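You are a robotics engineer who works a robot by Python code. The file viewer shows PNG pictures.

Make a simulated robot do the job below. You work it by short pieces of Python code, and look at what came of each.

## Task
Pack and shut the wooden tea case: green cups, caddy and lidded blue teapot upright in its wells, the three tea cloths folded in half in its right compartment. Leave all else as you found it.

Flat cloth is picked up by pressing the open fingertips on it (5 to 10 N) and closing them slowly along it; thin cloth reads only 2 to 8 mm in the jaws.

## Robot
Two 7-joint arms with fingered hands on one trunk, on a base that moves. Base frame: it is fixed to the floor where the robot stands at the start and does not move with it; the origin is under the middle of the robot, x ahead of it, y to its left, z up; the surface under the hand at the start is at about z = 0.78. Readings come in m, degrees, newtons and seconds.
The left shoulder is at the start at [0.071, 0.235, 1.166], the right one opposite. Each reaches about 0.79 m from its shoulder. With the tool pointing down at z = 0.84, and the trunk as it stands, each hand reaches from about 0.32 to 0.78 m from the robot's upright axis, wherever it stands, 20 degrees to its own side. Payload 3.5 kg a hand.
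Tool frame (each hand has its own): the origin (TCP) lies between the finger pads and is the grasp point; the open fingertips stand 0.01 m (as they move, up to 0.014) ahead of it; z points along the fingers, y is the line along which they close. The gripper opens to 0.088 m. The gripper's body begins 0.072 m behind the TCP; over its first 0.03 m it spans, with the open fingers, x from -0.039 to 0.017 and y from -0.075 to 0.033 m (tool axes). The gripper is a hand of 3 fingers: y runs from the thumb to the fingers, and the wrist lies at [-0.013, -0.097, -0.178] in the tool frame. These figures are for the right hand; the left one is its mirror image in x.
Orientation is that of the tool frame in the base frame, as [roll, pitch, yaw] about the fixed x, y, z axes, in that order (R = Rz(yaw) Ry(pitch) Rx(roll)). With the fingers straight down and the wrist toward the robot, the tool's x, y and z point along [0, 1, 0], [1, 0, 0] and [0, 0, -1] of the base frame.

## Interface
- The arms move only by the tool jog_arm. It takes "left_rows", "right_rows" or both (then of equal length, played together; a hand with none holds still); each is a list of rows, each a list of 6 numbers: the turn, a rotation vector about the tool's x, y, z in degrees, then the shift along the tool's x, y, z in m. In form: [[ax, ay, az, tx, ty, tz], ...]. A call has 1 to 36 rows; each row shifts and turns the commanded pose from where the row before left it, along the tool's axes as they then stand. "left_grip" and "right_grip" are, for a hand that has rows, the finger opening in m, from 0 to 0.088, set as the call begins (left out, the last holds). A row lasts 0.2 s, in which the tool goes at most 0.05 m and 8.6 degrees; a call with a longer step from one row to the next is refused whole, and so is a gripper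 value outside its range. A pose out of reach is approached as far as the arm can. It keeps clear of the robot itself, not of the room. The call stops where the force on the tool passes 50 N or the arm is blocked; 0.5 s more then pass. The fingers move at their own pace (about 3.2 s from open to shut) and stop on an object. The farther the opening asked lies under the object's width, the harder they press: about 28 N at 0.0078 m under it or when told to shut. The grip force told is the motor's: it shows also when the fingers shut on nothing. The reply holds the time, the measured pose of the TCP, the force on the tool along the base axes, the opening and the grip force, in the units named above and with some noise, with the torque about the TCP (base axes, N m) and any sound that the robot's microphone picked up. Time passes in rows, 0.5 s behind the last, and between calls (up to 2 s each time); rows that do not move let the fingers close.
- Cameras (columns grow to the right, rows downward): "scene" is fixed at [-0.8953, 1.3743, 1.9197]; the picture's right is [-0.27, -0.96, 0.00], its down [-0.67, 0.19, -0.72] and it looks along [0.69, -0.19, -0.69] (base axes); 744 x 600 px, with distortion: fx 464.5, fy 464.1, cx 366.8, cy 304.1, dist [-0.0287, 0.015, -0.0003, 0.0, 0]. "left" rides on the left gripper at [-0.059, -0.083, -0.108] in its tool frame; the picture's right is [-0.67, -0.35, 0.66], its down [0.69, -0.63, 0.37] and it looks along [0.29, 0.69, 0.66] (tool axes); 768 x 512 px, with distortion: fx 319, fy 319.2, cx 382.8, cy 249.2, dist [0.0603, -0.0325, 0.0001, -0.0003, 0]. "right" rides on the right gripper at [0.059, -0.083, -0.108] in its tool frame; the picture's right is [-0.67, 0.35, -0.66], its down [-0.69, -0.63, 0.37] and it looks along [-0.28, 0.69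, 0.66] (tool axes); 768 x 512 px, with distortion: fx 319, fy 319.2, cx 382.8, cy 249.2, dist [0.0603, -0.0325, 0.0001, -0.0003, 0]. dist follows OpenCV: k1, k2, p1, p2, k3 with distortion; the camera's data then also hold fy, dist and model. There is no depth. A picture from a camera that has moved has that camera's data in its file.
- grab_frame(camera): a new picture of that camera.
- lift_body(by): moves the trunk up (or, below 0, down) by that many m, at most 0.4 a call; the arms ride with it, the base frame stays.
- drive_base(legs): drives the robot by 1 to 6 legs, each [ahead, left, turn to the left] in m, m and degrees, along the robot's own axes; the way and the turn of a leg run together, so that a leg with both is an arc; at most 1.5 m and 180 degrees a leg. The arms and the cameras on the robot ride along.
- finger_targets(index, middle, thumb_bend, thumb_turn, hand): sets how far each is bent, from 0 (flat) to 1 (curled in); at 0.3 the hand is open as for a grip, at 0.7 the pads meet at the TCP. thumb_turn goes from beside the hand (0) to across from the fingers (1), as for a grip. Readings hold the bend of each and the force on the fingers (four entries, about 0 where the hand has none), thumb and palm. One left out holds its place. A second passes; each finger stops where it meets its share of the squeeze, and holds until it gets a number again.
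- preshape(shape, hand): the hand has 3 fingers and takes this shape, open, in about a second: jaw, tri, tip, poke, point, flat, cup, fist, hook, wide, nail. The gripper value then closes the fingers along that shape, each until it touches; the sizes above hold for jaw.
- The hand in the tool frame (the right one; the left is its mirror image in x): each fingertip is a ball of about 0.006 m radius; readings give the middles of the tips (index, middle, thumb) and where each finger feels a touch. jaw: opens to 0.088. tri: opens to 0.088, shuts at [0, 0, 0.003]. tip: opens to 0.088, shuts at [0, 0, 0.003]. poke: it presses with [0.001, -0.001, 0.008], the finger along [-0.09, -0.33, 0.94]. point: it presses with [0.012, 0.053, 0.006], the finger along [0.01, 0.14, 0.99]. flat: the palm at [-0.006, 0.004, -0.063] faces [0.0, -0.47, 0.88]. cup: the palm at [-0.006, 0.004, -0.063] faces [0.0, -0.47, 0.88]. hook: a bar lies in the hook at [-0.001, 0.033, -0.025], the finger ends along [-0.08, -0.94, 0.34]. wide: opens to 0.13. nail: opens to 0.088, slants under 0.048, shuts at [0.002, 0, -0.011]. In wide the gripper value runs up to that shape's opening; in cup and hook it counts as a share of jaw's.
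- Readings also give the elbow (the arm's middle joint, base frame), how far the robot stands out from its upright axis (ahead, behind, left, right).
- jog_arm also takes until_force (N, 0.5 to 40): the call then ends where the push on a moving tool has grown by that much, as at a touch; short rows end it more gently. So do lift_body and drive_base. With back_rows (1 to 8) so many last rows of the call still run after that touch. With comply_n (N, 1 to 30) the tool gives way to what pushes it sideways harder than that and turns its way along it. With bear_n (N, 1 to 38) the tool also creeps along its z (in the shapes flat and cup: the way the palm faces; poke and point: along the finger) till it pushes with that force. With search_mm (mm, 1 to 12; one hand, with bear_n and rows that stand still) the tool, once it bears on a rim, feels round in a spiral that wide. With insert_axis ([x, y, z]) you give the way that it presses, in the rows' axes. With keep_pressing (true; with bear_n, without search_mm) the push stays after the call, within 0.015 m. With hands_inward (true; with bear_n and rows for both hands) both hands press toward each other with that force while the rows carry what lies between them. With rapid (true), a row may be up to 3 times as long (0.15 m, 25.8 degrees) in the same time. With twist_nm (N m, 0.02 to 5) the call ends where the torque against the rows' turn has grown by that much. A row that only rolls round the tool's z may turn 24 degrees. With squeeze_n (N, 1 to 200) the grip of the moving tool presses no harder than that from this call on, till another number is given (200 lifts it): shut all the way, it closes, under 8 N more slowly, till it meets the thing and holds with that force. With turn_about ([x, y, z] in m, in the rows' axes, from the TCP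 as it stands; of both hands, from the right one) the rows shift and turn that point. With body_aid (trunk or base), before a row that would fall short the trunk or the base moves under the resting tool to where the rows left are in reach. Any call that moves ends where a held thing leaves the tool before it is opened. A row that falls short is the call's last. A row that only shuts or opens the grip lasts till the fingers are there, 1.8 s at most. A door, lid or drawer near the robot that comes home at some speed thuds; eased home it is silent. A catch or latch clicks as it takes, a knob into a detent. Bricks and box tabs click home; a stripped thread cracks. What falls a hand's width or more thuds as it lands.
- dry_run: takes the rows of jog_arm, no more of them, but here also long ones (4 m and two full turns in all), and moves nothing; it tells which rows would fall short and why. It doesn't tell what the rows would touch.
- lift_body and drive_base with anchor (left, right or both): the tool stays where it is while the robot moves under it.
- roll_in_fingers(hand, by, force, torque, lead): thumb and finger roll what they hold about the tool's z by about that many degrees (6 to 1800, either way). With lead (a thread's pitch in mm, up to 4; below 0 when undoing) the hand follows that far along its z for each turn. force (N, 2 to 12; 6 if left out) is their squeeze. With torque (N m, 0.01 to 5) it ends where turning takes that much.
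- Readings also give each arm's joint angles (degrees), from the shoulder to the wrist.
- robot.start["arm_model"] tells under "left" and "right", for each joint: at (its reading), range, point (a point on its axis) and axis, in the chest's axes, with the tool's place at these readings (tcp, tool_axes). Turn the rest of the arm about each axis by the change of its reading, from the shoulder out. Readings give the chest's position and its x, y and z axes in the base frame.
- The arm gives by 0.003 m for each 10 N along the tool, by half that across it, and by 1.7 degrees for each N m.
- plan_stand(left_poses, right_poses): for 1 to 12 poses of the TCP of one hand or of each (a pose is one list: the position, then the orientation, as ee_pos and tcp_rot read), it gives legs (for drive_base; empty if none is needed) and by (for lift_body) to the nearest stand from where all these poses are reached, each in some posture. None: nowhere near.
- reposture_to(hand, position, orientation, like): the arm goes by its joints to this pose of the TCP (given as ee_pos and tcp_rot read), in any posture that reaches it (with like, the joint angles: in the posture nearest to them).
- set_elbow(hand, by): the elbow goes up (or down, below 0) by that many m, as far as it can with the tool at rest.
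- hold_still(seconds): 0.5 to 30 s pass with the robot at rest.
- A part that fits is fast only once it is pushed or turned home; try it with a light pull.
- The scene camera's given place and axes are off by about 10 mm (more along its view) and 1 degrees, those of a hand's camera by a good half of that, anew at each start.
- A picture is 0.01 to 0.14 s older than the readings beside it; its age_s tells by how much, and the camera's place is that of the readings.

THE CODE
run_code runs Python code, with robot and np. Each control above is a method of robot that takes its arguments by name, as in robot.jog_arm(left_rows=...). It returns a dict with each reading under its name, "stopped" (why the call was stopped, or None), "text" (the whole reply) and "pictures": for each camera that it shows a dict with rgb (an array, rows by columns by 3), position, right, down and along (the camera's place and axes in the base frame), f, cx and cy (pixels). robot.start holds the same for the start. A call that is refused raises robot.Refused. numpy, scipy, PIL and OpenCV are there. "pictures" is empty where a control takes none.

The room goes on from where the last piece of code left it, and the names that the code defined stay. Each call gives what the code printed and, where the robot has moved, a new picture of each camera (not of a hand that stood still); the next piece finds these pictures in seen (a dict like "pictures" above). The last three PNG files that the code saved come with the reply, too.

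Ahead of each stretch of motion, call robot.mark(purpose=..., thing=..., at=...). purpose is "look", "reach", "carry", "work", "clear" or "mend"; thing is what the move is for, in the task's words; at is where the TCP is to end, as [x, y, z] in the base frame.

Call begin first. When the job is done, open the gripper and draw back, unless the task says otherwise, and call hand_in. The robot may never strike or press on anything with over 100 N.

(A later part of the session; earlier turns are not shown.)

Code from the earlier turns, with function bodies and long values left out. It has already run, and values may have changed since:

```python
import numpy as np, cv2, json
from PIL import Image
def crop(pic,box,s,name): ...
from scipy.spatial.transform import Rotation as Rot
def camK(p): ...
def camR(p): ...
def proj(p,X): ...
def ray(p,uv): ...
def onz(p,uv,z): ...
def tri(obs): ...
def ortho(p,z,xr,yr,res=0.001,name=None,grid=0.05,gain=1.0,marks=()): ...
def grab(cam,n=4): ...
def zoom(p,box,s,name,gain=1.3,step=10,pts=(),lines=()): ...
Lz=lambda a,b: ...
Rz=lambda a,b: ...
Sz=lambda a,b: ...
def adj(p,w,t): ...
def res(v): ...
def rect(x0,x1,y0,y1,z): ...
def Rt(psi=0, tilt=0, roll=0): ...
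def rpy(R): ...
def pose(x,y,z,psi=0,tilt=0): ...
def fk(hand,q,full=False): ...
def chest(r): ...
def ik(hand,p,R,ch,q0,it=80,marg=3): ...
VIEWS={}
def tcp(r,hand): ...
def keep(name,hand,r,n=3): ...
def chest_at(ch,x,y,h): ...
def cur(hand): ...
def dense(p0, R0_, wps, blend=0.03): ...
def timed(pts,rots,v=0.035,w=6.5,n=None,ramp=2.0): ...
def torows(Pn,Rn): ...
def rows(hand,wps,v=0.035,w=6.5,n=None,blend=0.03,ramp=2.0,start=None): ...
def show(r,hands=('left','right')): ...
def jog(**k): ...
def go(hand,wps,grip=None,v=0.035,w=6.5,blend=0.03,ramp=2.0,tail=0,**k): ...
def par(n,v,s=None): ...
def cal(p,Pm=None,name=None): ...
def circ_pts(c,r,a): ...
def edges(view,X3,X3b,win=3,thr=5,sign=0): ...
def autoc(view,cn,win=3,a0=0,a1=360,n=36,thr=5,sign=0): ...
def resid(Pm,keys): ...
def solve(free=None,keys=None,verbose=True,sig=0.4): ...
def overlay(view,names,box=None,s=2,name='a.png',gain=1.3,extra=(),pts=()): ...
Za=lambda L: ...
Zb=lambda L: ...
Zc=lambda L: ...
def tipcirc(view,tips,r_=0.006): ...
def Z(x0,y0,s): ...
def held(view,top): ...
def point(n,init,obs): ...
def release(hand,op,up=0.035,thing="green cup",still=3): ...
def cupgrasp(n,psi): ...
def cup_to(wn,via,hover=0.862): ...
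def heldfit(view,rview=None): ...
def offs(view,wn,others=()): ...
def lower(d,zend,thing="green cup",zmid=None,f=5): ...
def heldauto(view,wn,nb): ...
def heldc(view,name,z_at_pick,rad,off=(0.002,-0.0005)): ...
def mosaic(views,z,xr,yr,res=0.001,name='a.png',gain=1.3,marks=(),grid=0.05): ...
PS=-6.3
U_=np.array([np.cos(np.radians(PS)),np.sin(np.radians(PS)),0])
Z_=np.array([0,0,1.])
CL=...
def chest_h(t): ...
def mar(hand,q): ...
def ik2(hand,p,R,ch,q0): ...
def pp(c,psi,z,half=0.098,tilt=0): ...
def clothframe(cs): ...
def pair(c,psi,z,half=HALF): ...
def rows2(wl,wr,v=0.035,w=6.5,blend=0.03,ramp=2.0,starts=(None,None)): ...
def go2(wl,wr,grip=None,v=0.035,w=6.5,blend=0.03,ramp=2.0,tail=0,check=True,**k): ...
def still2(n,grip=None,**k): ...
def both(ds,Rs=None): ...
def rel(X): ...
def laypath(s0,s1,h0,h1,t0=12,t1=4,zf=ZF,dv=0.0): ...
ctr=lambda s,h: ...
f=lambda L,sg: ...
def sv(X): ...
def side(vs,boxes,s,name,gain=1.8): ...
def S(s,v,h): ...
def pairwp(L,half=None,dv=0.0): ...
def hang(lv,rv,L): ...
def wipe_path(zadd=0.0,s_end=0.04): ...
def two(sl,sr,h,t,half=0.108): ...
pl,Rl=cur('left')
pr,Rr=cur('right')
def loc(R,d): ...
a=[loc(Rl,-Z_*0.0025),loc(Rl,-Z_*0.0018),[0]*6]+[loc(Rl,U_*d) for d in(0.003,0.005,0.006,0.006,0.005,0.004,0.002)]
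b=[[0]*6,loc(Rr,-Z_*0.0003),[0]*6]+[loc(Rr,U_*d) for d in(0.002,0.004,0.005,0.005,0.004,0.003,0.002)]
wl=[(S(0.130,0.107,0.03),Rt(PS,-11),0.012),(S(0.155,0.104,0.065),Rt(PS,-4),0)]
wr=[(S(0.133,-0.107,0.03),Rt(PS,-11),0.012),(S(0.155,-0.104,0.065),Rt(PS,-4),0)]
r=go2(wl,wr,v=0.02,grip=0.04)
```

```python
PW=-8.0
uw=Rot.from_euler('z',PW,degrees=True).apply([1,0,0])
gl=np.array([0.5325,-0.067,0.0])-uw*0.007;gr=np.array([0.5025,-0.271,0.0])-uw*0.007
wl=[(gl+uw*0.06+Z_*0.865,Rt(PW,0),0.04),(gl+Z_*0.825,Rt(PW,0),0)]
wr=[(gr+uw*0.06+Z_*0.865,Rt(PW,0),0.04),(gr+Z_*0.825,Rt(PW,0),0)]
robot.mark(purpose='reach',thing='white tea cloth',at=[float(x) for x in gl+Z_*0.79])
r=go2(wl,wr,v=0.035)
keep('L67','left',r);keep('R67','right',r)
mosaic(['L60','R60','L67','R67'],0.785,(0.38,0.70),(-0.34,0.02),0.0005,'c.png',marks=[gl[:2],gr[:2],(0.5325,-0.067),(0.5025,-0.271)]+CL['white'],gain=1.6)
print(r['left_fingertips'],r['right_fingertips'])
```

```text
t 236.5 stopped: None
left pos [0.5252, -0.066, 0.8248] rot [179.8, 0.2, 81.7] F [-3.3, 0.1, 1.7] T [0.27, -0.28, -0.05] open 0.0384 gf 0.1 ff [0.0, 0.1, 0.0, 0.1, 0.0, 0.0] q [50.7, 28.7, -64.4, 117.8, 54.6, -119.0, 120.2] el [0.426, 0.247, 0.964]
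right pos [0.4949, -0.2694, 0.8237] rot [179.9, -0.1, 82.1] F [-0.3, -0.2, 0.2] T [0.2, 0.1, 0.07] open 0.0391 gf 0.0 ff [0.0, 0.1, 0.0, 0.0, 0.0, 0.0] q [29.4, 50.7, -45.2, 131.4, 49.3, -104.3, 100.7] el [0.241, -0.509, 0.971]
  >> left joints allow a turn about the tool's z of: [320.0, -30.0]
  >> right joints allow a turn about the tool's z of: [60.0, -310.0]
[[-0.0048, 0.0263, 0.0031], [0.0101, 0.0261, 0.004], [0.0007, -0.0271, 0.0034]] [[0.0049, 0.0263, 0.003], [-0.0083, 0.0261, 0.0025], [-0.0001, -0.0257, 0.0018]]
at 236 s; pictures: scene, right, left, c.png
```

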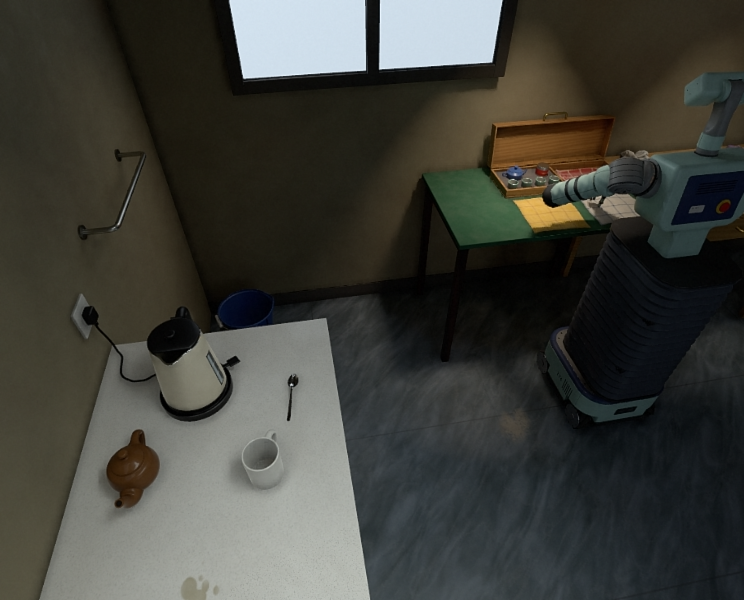

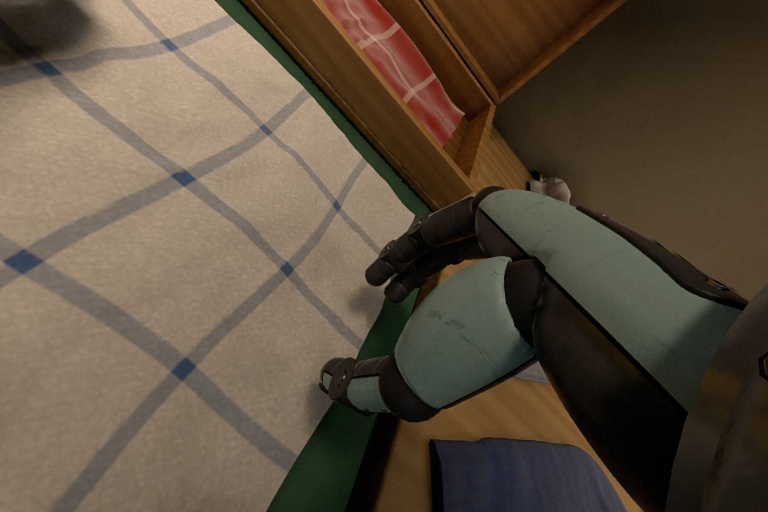

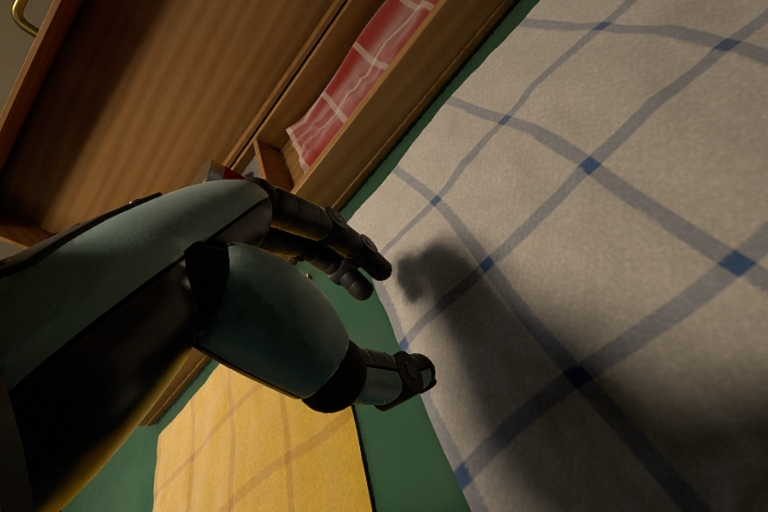

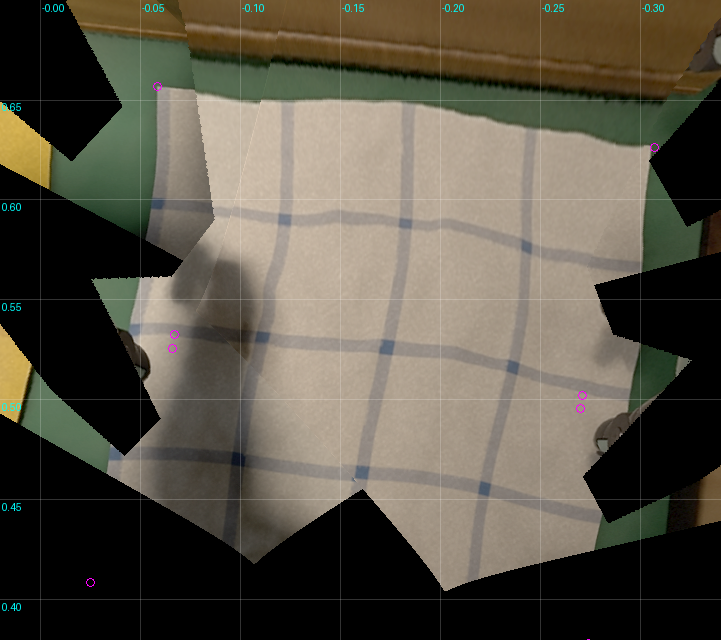

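```python
gl2=gl+uw*0.001;gr2=gr+uw*0.002
r=go2([(gl2+Z_*0.7915,Rt(PW,0))],[(gr2+Z_*0.7915,Rt(PW,0))],v=0.012)
r=still2(5,bear_n=7)
for h in('left','right'):
    p,R=cur(h);print(h,[(p+R@np.array(t)).round(4) for t in r[h+'_fingertips']])
```

```text
t 237.9 stopped: None
left pos [0.5266, -0.0661, 0.791] rot [179.9, 0.1, 82.2] F [-1.7, -1.6, 1.7] T [0.41, -0.32, 0.14] open 0.0386 gf 0.0 ff [0.0, 0.0, 0.0, 0.1, 0.0, 0.0] q [48.9, 28.3, -67.5, 113.4, 48.0, -112.0, 118.0] el [0.418, 0.248, 0.956]
right pos [0.4977, -0.2705, 0.7914] rot [-180.0, -0.1, 82.2] F [0.6, 0.3, 0.9] T [0.15, 0.15, -0.05] open 0.0391 gf 0.1 ff [0.1, 0.1, 0.1, 0.0, 0.0, 0.0] q [27.5, 49.5, -47.7, 126.7, 42.5, -97.4, 97.8] el [0.233, -0.505, 0.962]
  >> left joints allow a turn about the tool's z of: [80.0, -50.0]
  >> right joints allow a turn about the tool's z of: [70.0, -310.0]
t 239.2 stopped: None
left pos [0.5268, -0.0658, 0.7904] rot [179.7, 0.0, 82.3] F [-0.8, 0.6, 7.5] T [0.38, -0.25, 0.17] open 0.0403 gf 0.0 ff [0.1, 0.0, 0.1, 0.0, 0.0, 0.0] q [48.9, 28.2, -67.6, 113.1, 47.7, -111.8, 117.9] el [0.418, 0.247, 0.956]
right pos [0.4981, -0.2702, 0.7903] rot [179.8, -0.1, 82.2] F [-1.0, -0.7, 7.6] T [0.03, -0.13, -0.01] open 0.0403 gf 0.0 ff [0.1, 0.0, 0.1, 0.1, 0.1, 0.0] q [27.4, 49.4, -47.8, 126.3, 42.0, -96.9, 97.6] el [0.233, -0.504, 0.961]
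  >> left_mean force: [-0.76, 0.14, 6.06]
  >> right_mean force: [-0.62, -0.56, 5.52]
  >> left joints allow a turn about the tool's z of: [80.0, -50.0]
  >> right joints allow a turn about the tool's z of: [70.0, -310.0]
left [array([ 0.5522, -0.0741,  0.7874]), array([ 0.5537, -0.061 ,  0.7869]), array([ 0.5001, -0.0615,  0.7869])]
right [array([ 0.5248, -0.2689,  0.7874]), array([ 0.5228, -0.282 ,  0.7879]), array([ 0.4714, -0.2665,  0.7888])]
at 239 s; pictures: scene, right, left
```

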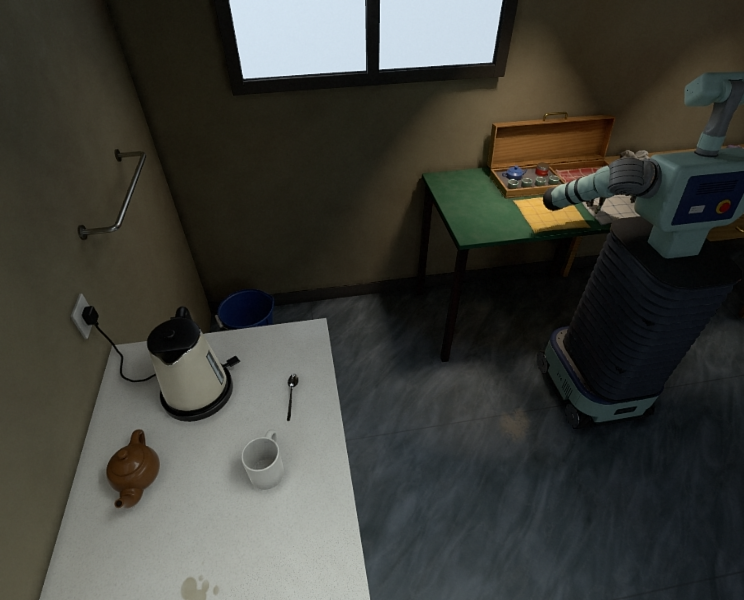

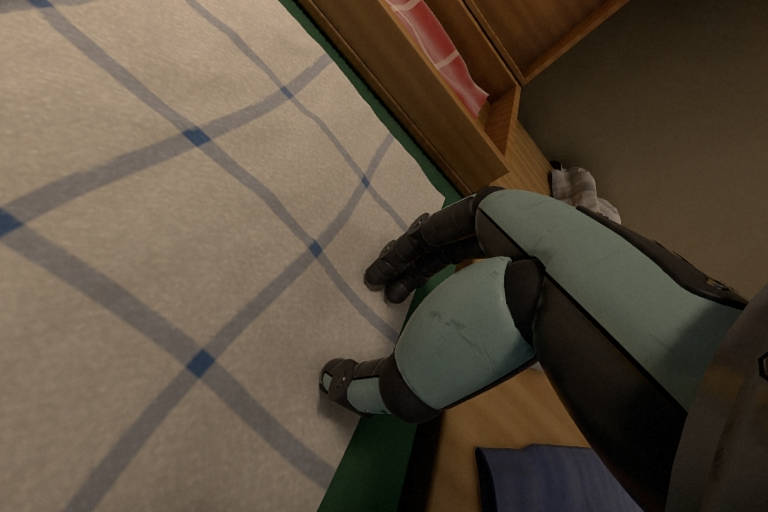

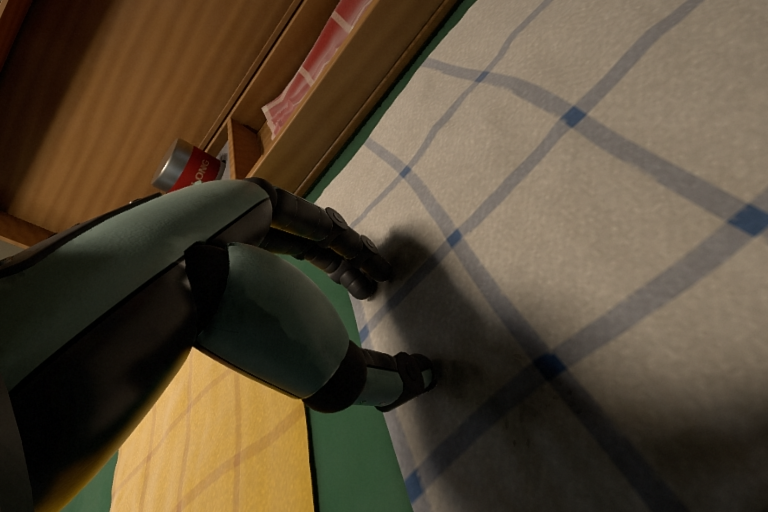

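```python
pr,Rr=cur('right')
rv=Rot.from_matrix(Rt(PW,0).T@Rt(PW,1.0)).as_rotvec(degrees=True)
r=jog(left_rows=[[0]*6]*9,right_rows=[[float(x) for x in rv]+[0,0,0]]+[[0]*6]*8,left_grip=0.0,right_grip=0.0,squeeze_n=20,bear_n=6)
print(r['left_fingertips'],r['right_fingertips'])
keep('L68','left',r);keep('R68','right',r)
```

```text
t 241.8 stopped: stopped in row 9 (left hand): the held thing left the tool; the commanded pose is now the measured one
left pos [0.5269, -0.0662, 0.79] rot [179.9, 0.1, 82.2] F [-2.9, -1.5, 5.0] T [0.42, -0.29, 0.08] open 0.0039 gf 0.0 ff [0.0, 0.0, 0.0, 0.0, 0.1, 0.0] q [48.9, 28.2, -67.5, 113.2, 47.8, -111.8, 117.8] el [0.418, 0.247, 0.955]
right pos [0.4983, -0.2707, 0.7907] rot [178.8, 0.0, 81.9] F [0.1, 1.2, 0.5] T [-0.09, 0.16, -0.18] open 0.006 gf 20.4 ff [0.0, 0.0, 0.0, 0.1, 0.1, 0.0] q [26.9, 49.3, -47.8, 126.9, 40.4, -97.2, 98.1] el [0.231, -0.504, 0.959]
  >> left_mean force: [-0.35, -0.67, 5.52]
  >> right_mean force: [0.98, 1.42, 6.22]
  >> left joints allow a turn about the tool's z of: [80.0, -50.0]
  >> right joints allow a turn about the tool's z of: [70.0, -310.0]
  >> stopped in row 9 (left hand): the held thing left the tool; the commanded pose is now the measured one
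[[-0.0045, -0.002, 0.0023], [0.0098, 0.0133, 0.0032], [0.0016, -0.0091, 0.0018]] [[0.0041, -0.0044, 0.0011], [-0.0093, 0.0035, 0.0001], [-0.0019, -0.0078, -0.0011]]
at 242 s; pictures: scene, right, left
```

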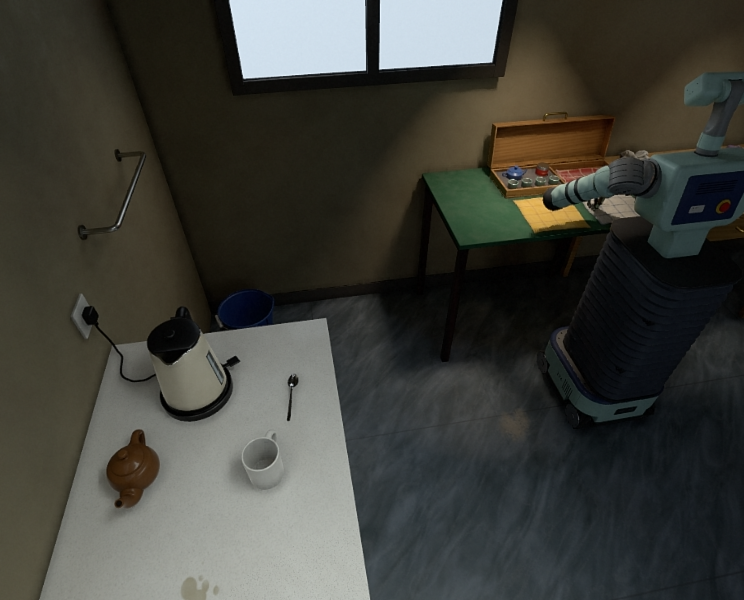

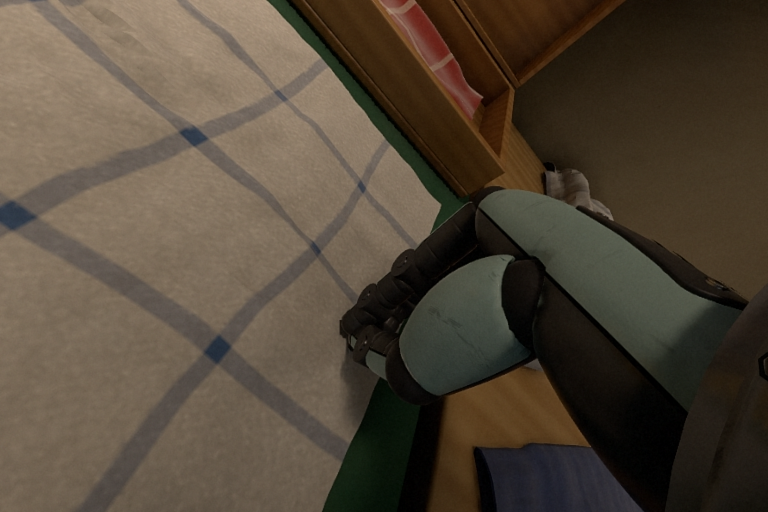

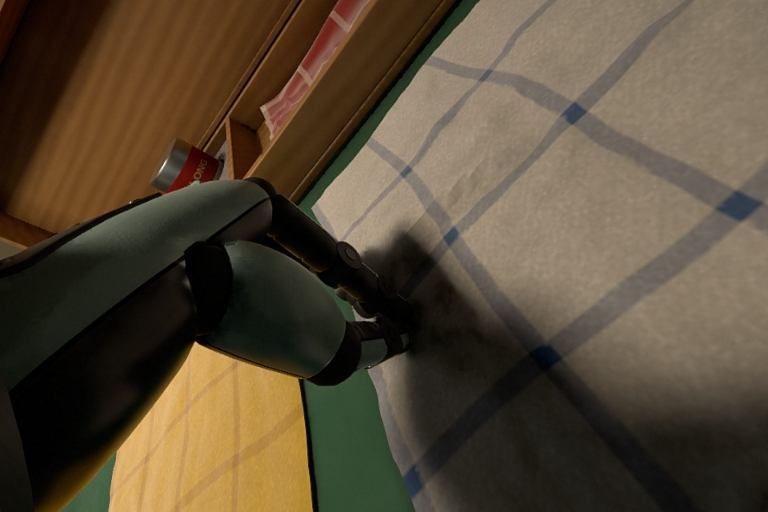

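```python
zoom(VIEWS['L68'],(300,200,520,420),5,'a.png',gain=2.2,step=20)
zoom(VIEWS['R68'],(240,220,460,440),5,'b.png',gain=1.6,step=20)
mosaic(['L68','R68'],0.785,(0.42,0.68),(-0.32,-0.02),0.0004,'c.png',gain=1.6)
hang('L68','R68',[('m0',(573,113),(192,136)),('n0',(738,205),(12,213)),('f0',(486,76),(280,97))])
hang('L67','R67',[('m0',(590,165),(184,178)),('n0',(737,263),(21,262)),('f0',(505,120),(265,130)),('m1',(486,264),(47,68))])
print(r['text'])
```

```text
m0 [ 0.333 -0.015 -0.005] 0.1
n0 [ 0.391 -0.01  -0.007] 1.9
f0 [ 0.272 -0.018 -0.008] 0.3
m0 [ 0.332 -0.015 -0.008] 1.5
n0 [ 0.396 -0.008 -0.009] 1.9
f0 [ 0.269 -0.017 -0.009] 0.8
m1 [ 0.333  0.049 -0.009] 1.4
time_s: 241.8
left_ee_pos: [0.5269, -0.0662, 0.79]
left_tcp_rot: [179.9, 0.1, 82.2]
left_wrist_force: [-2.9, -1.5, 5.0]
left_mean force: [-0.35, -0.67, 5.52]
left_ft_torque: [0.42, -0.29, 0.08]
left_opening: 0.0039
left_grasp_force: 0.0
left_shape: jaw
left_bend: [0.71, 0.64, 0.67, 1.0]
left_finger forces: [0.0, 0.0, 0.0, 0.0, 0.1, 0.0]
left_fingertips: [[-0.0045, -0.002, 0.0023], [0.0098, 0.0133, 0.0032], [0.0016, -0.0091, 0.0018]]
left_joint angles: [48.9, 28.2, -67.5, 113.2, 47.8, -111.8, 117.8]
left_elbow: [0.418, 0.247, 0.955]
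right_ee_pos: [0.4983, -0.2707, 0.7907]
right_tcp_rot: [178.8, 0.0, 81.9]
right_wrist_force: [0.1, 1.2, 0.5]
right_mean force: [0.98, 1.42, 6.22]
right_ft_torque: [-0.09, 0.16, -0.18]
right_opening: 0.006
right_grasp_force: 20.4
right_shape: jaw
right_bend: [0.73, 0.72, 0.62, 1.0]
right_finger forces: [0.0, 0.0, 0.0, 0.1, 0.1, 0.0]
right_fingertips: [[0.0041, -0.0044, 0.0011], [-0.0093, 0.0035, 0.0001], [-0.0019, -0.0078, -0.0011]]
right_joint angles: [26.9, 49.3, -47.8, 126.9, 40.4, -97.2, 98.1]
right_elbow: [0.231, -0.504, 0.959]
left joints allow a turn about the tool's z of: [80.0, -50.0]
right joints allow a turn about the tool's z of: [70.0, -310.0]
trunk travel left (down, up): [-0.232, 0.222]
robot x, y, heading: [0.1092, -0.0491, -6.4]
stands out: [0.46, 0.26, 0.38, 0.52]
chest position: [0.1215, -0.0468, 1.1559]
chest axes: [[0.9849, -0.1102, -0.1334], [0.1113, 0.9938, 0.0006], [0.1325, -0.0155, 0.9911]]
stopped in row 9 (left hand): the held thing left the tool; the commanded pose is now the measured one
at 242 s; pictures: a.png, b.png, c.png
```

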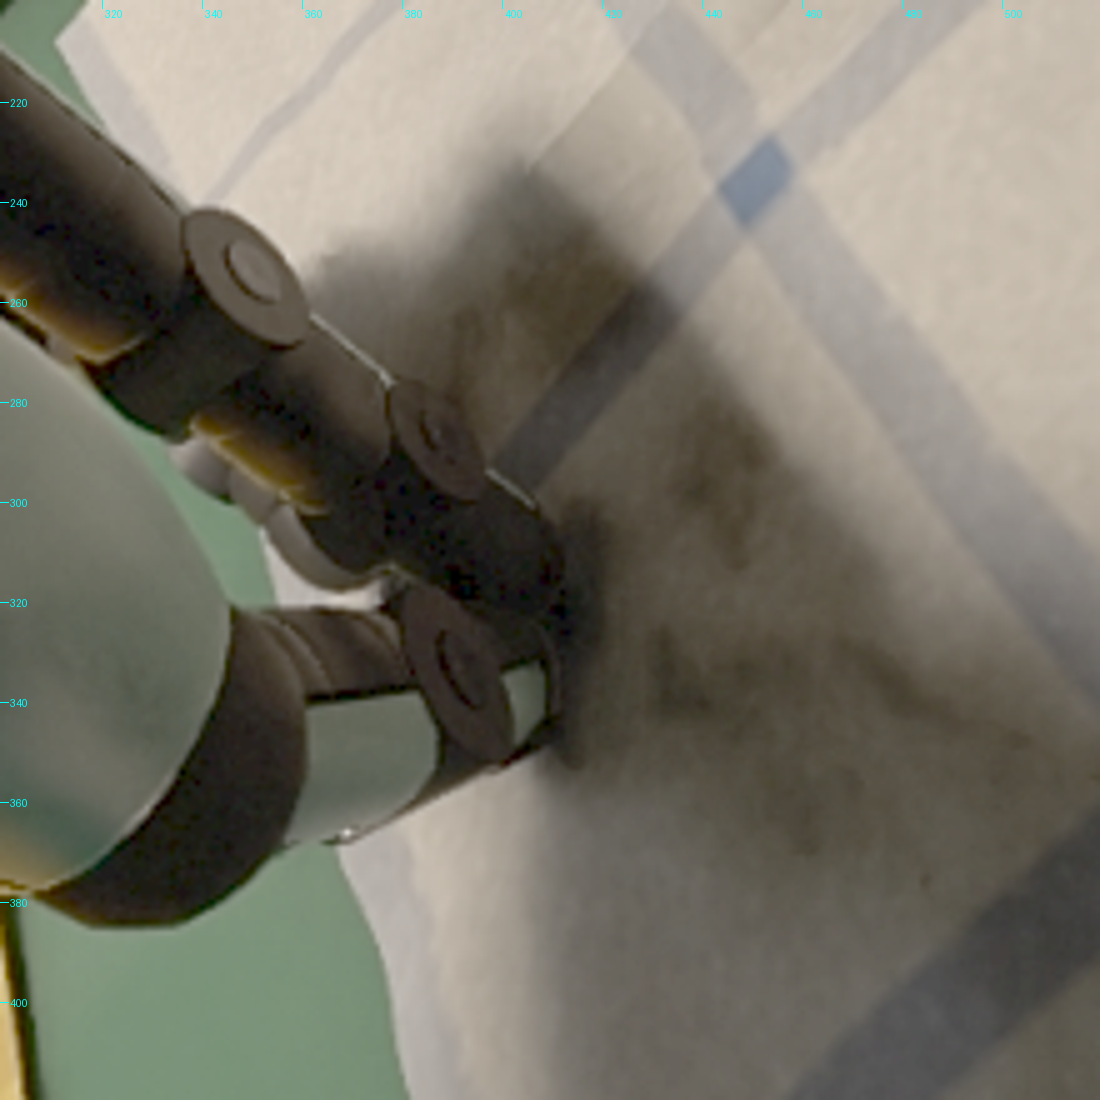

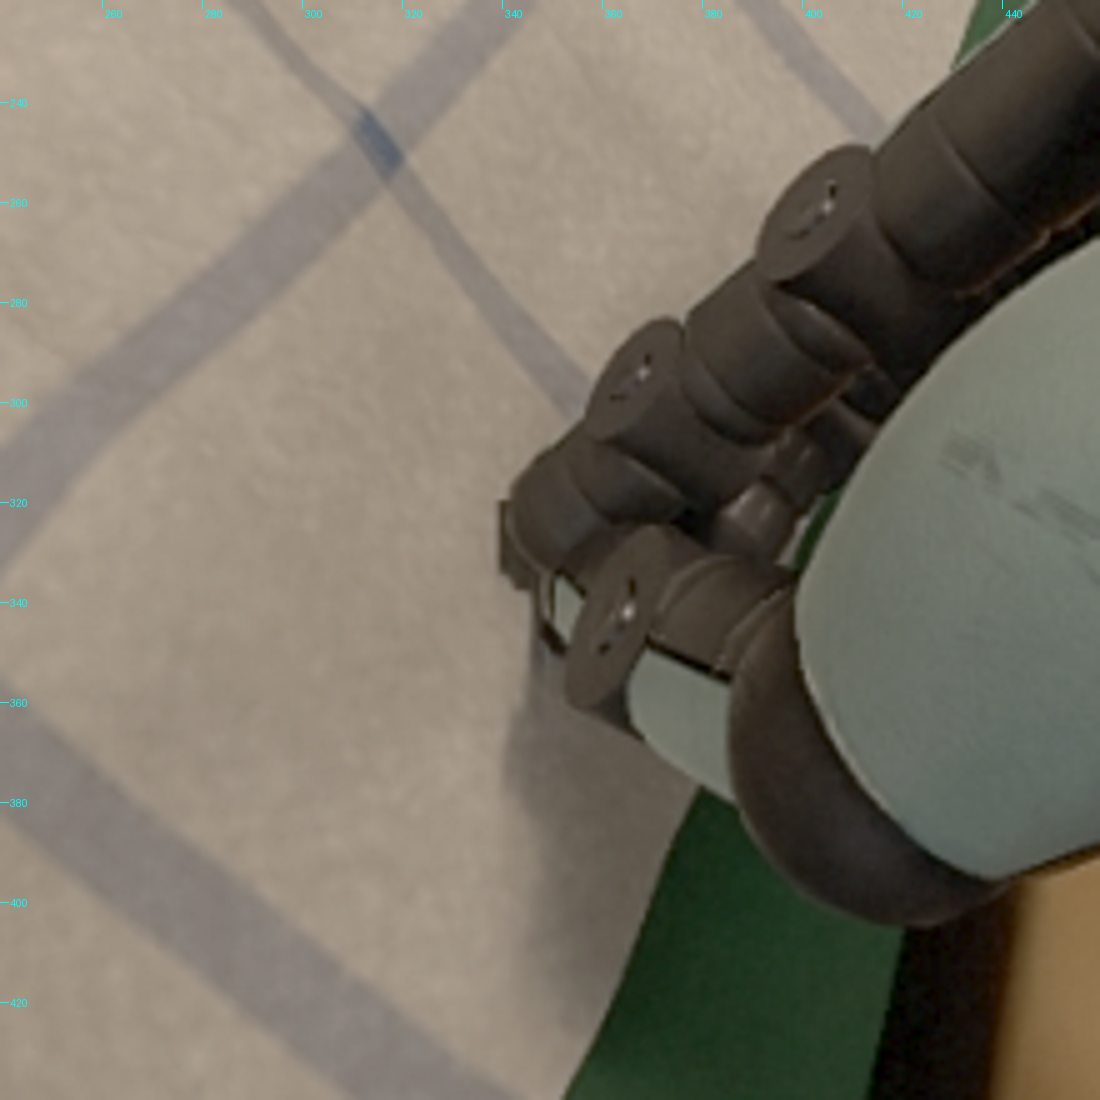

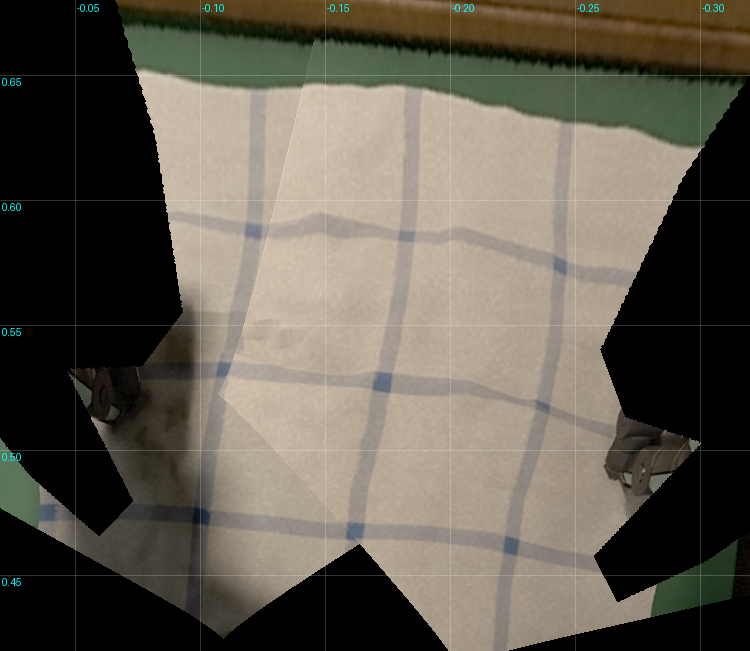

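```python
for k,v in VIEWS.items():
    print(k,np.round(v['tcp'][0],3) if 'tcp' in v else None)
```

```text
L0 [0.48  0.142 1.066]
R0 [ 0.529 -0.222  1.052]
L1 [0.478 0.142 0.948]
R1 [ 0.528 -0.222  0.935]
L2 [0.656 0.218 0.946]
R2 [ 0.666 -0.149  0.933]
L3 [0.772 0.532 0.916]
L4 [0.789 0.512 0.821]
L5 [0.789 0.513 0.821]
L6 [0.731 0.012 0.872]
R6 [ 0.666 -0.15   0.932]
L7 [0.732 0.011 0.83 ]
R7 [ 0.666 -0.15   0.932]
L8 [0.94  0.495 0.82 ]
R8 [ 0.666 -0.149  0.932]
L9 [0.742 0.077 0.863]
R9 [ 0.666 -0.15   0.932]
L10 [0.951 0.413 0.821]
R10 [ 0.666 -0.149  0.932]
L11 [0.746 0.146 0.861]
L12 [0.952 0.316 0.821]
L13 [0.754 0.21  0.862]
L14 [0.754 0.21  0.864]
L15 [0.754 0.32  0.833]
L16 [0.828 0.015 0.876]
R16 [ 0.666 -0.15   0.932]
L17 [0.859 0.364 0.85 ]
R17 [ 0.666 -0.149  0.932]
L18 [0.858 0.364 0.819]
L19 [0.843 0.154 0.861]
R19 [ 0.666 -0.149  0.932]
L20 [0.845 0.154 0.87 ]
L21 [0.864 0.484 0.802]
L22 [0.865 0.484 0.802]
L23 [0.843 0.154 0.875]
R23 [ 0.666 -0.15   0.932]
L24 [0.842 0.153 0.858]
L25 [0.842 0.154 0.896]
R26 [0.654 0.068 1.052]
L26 [0.595 0.533 0.899]
R27 [0.57  0.332 0.9  ]
L28 [0.596 0.526 0.791]
R28 [0.57  0.325 0.789]
L29 [0.642 0.482 0.964]
R29 [0.615 0.28  0.964]
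L30 [0.601 0.092 0.964]
R30 [ 0.573 -0.11   0.964]
L31 [ 0.863 -0.096  0.932]
R31 [ 0.839 -0.297  0.932]
L32 [ 0.729 -0.078  0.81 ]
R32 [ 0.707 -0.28   0.811]
L33 [ 0.694 -0.073  0.895]
R33 [ 0.672 -0.277  0.895]
L34 [ 0.867 -0.094  0.933]
R34 [ 0.841 -0.296  0.934]
L35 [ 0.733 -0.078  0.812]
R35 [ 0.713 -0.282  0.812]
L36 [ 0.733 -0.078  0.812]
R36 [ 0.713 -0.282  0.812]
L37 [ 0.725 -0.077  0.841]
R37 [ 0.705 -0.281  0.841]
L38 [ 0.725 -0.077  0.841]
R38 [ 0.687 -0.28   0.837]
L39 [ 0.725 -0.077  0.841]
R39 [ 0.687 -0.28   0.837]
R40 [ 0.687 -0.28   0.837]
L41 [ 0.725 -0.077  0.841]
R41 [ 0.658 -0.276  0.838]
L42 [ 0.59  -0.072  0.885]
R42 [ 0.565 -0.274  0.885]
L43 [ 0.756 -0.085  0.804]
R43 [ 0.715 -0.284  0.801]
L44 [ 0.757 -0.085  0.802]
R44 [ 0.715 -0.285  0.802]
L45 [ 0.853 -0.091  0.945]
R45 [ 0.831 -0.295  0.943]
L46 [ 0.642 -0.069  0.927]
R46 [ 0.619 -0.272  0.928]
L47 [ 0.829 -0.089  0.812]
R47 [ 0.808 -0.292  0.812]
L48 [ 0.829 -0.089  0.848]
R48 [ 0.807 -0.293  0.848]
L49 [ 0.67  -0.071  0.887]
R49 [ 0.647 -0.275  0.888]
L50 [ 0.803 -0.092  0.803]
R50 [ 0.785 -0.285  0.803]
Lq [ 0.803 -0.092  0.803]
Rq [ 0.785 -0.285  0.803]
L60 [ 0.658 -0.07   0.888]
R60 [ 0.637 -0.274  0.887]
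L61 [ 0.766 -0.076  0.808]
R61 [ 0.741 -0.29   0.81 ]
L62 [ 0.74  -0.073  0.8  ]
R62 [ 0.716 -0.287  0.801]
L63 [ 0.735 -0.077  0.836]
R63 [ 0.712 -0.284  0.835]
L64 [ 0.71  -0.072  0.804]
R64 [ 0.689 -0.284  0.8  ]
L65 [ 0.741 -0.075  0.801]
R65 [ 0.714 -0.287  0.8  ]
L66 [ 0.716 -0.074  0.857]
R66 [ 0.692 -0.282  0.855]
L67 [ 0.525 -0.066  0.825]
R67 [ 0.495 -0.269  0.824]
L68 [ 0.527 -0.066  0.79 ]
R68 [ 0.498 -0.271  0.791]
at 242 s; pictures: none, as the robot has not moved
```

```python
def two_(a,b,g=1.5):
    x=np.hstack([VIEWS[a]['rgb'],VIEWS[b]['rgb']]);return (255*(x/255.)**(1/g)).astype(np.uint8)
Image.fromarray(np.vstack([two_('L28','R28'),two_('L29','R29')])).save('a.png')
Image.fromarray(np.vstack([two_('L44','R44'),two_('L45','R45')])).save('b.png')
```

```text
at 242 s; pictures: a.png, b.png
```

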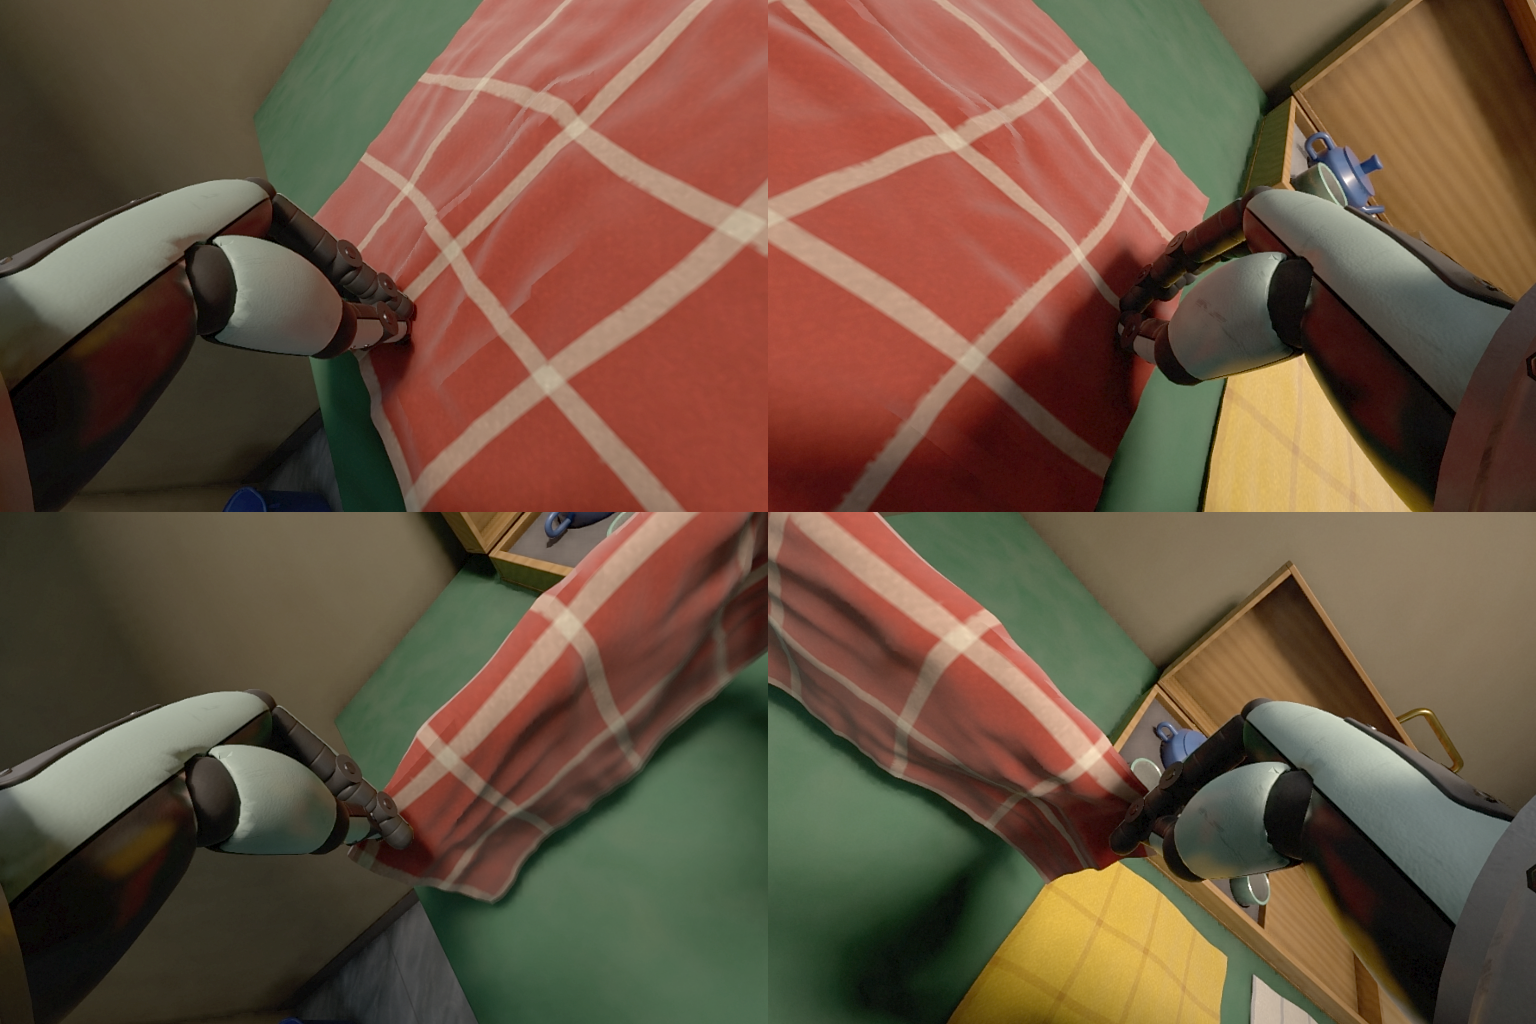

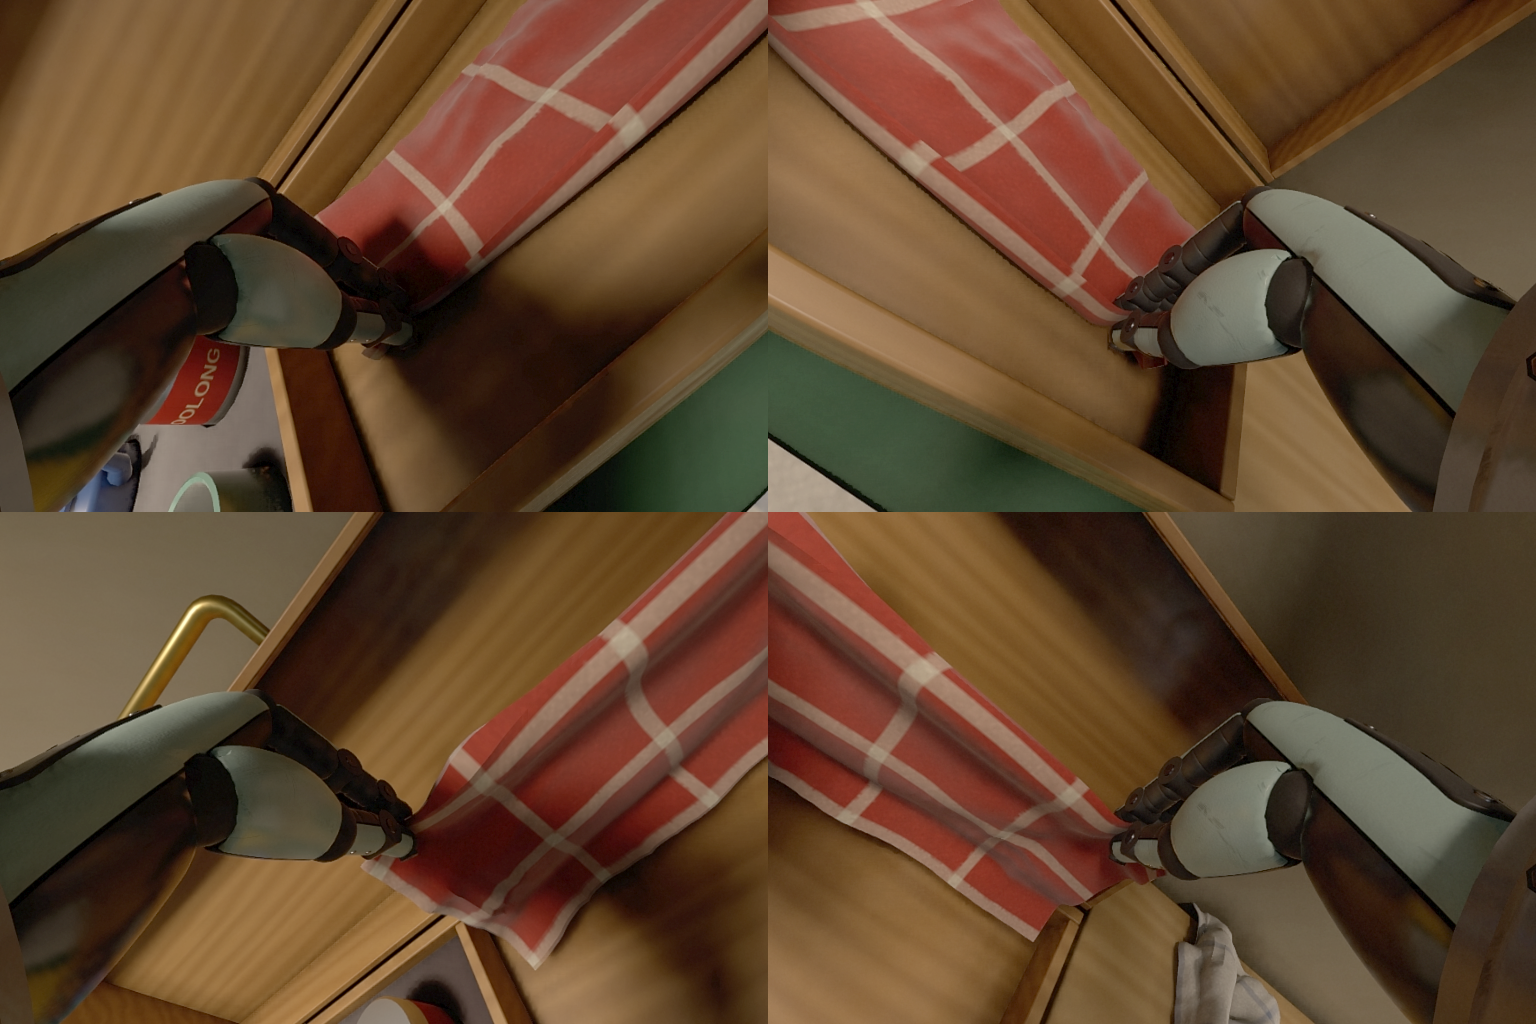

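```python
r=jog(left_rows=[[0]*6]*5,left_grip=0.0,squeeze_n=20,bear_n=5)
print(r['left_fingertips'],r['right_fingertips'],r['right_grasp_force'],r['right_opening'])
keep('L69','left',r)
zoom(VIEWS['L69'],(300,200,520,420),4,'a.png',gain=2.2,step=20)
```

```text
t 242.8 stopped: stopped in row 2 (right hand): the held thing left the tool; the commanded pose is now the measured one
left pos [0.5279, -0.0661, 0.7905] rot [180.0, 0.1, 82.2] F [-1.3, -0.8, -0.8] T [0.18, -0.31, 0.09] open 0.0 gf 20.0 ff [0.1, 0.0, 0.1, 0.0, 0.0, 0.1] q [48.9, 28.3, -67.3, 113.3, 48.1, -111.9, 117.8] el [0.418, 0.247, 0.956]
  >> left_mean force: [-2.45, -0.16, 5.08]
  >> right_mean force: [0.05, 1.14, 0.5]
  >> left joints allow a turn about the tool's z of: [80.0, -50.0]
  >> stopped in row 2 (right hand): the held thing left the tool; the commanded pose is now the measured one
[[-0.0049, -0.004, 0.0015], [0.0089, 0.0068, 0.003], [0.0022, 0.0032, 0.0003]] [[0.0035, -0.0073, 0.0003], [-0.0094, 0.0009, 0.0008], [-0.0029, -0.0047, -0.0015]] 20.2 0.0
at 243 s; pictures: scene, right, a.png
```

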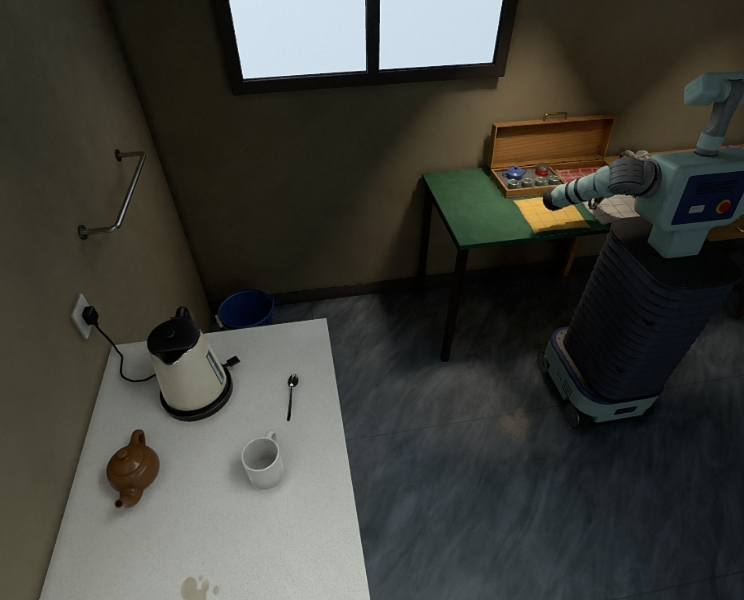

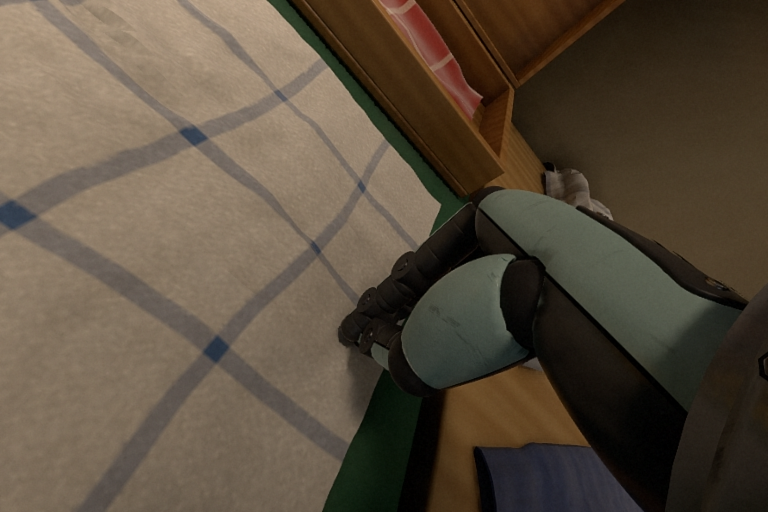

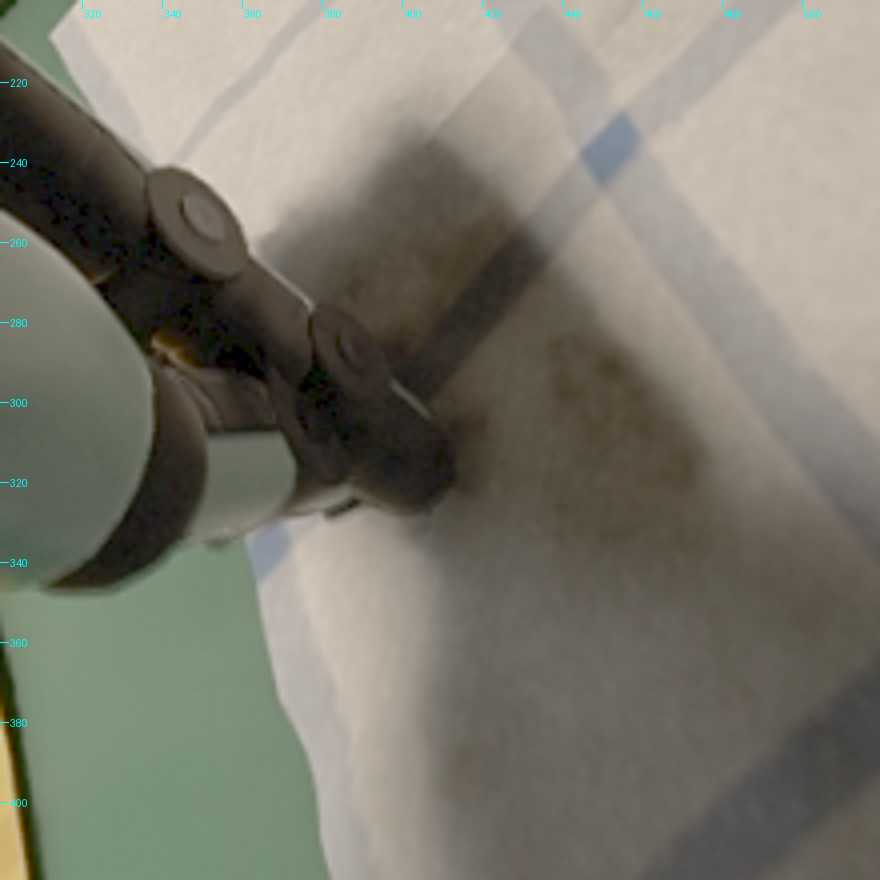

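```python
wl,wr=both([Z_*0.018])
robot.mark(purpose='carry',thing='white tea cloth',at=[float(x) for x in wl[-1][0]])
r=go2(wl,wr,v=0.008)
print(r['left_fingertips'],r['right_fingertips'])
keep('L70','left',r);keep('R70','right',r)
zoom(VIEWS['L70'],(300,200,520,420),4,'a.png',gain=2.2,step=20)
zoom(VIEWS['R70'],(240,220,460,440),4,'b.png',gain=1.6,step=20)
```

```text
t 244.9 stopped: None
left pos [0.5269, -0.0661, 0.8091] rot [180.0, 0.1, 82.2] F [-2.4, 0.1, 0.3] T [0.12, -0.22, -0.14] open 0.0 gf 2.8 ff [0.0, 0.0, 0.1, 0.0, 0.0, 0.1] q [49.3, 28.1, -65.1, 115.6, 51.4, -116.1, 118.6] el [0.42, 0.246, 0.958]
right pos [0.4982, -0.2703, 0.8086] rot [178.8, 0.0, 81.9] F [1.4, -0.6, 0.3] T [0.16, 0.18, -0.01] open 0.0 gf 5.9 ff [0.0, 0.0, 0.0, 0.0, 0.1, 0.0] q [27.6, 49.6, -46.0, 129.3, 44.1, -101.0, 99.0] el [0.234, -0.505, 0.963]
  >> left joints allow a turn about the tool's z of: [320.0, -50.0]
  >> right joints allow a turn about the tool's z of: [70.0, -310.0]
[[-0.0059, -0.0021, -0.0011], [0.01, 0.0092, 0.0034], [0.0036, 0.0043, 0.001]] [[0.0059, -0.0004, 0.0027], [-0.0087, 0.0022, 0.0032], [-0.0016, -0.0087, 0.0008]]
at 245 s; pictures: scene, right, left, a.png, b.png
```

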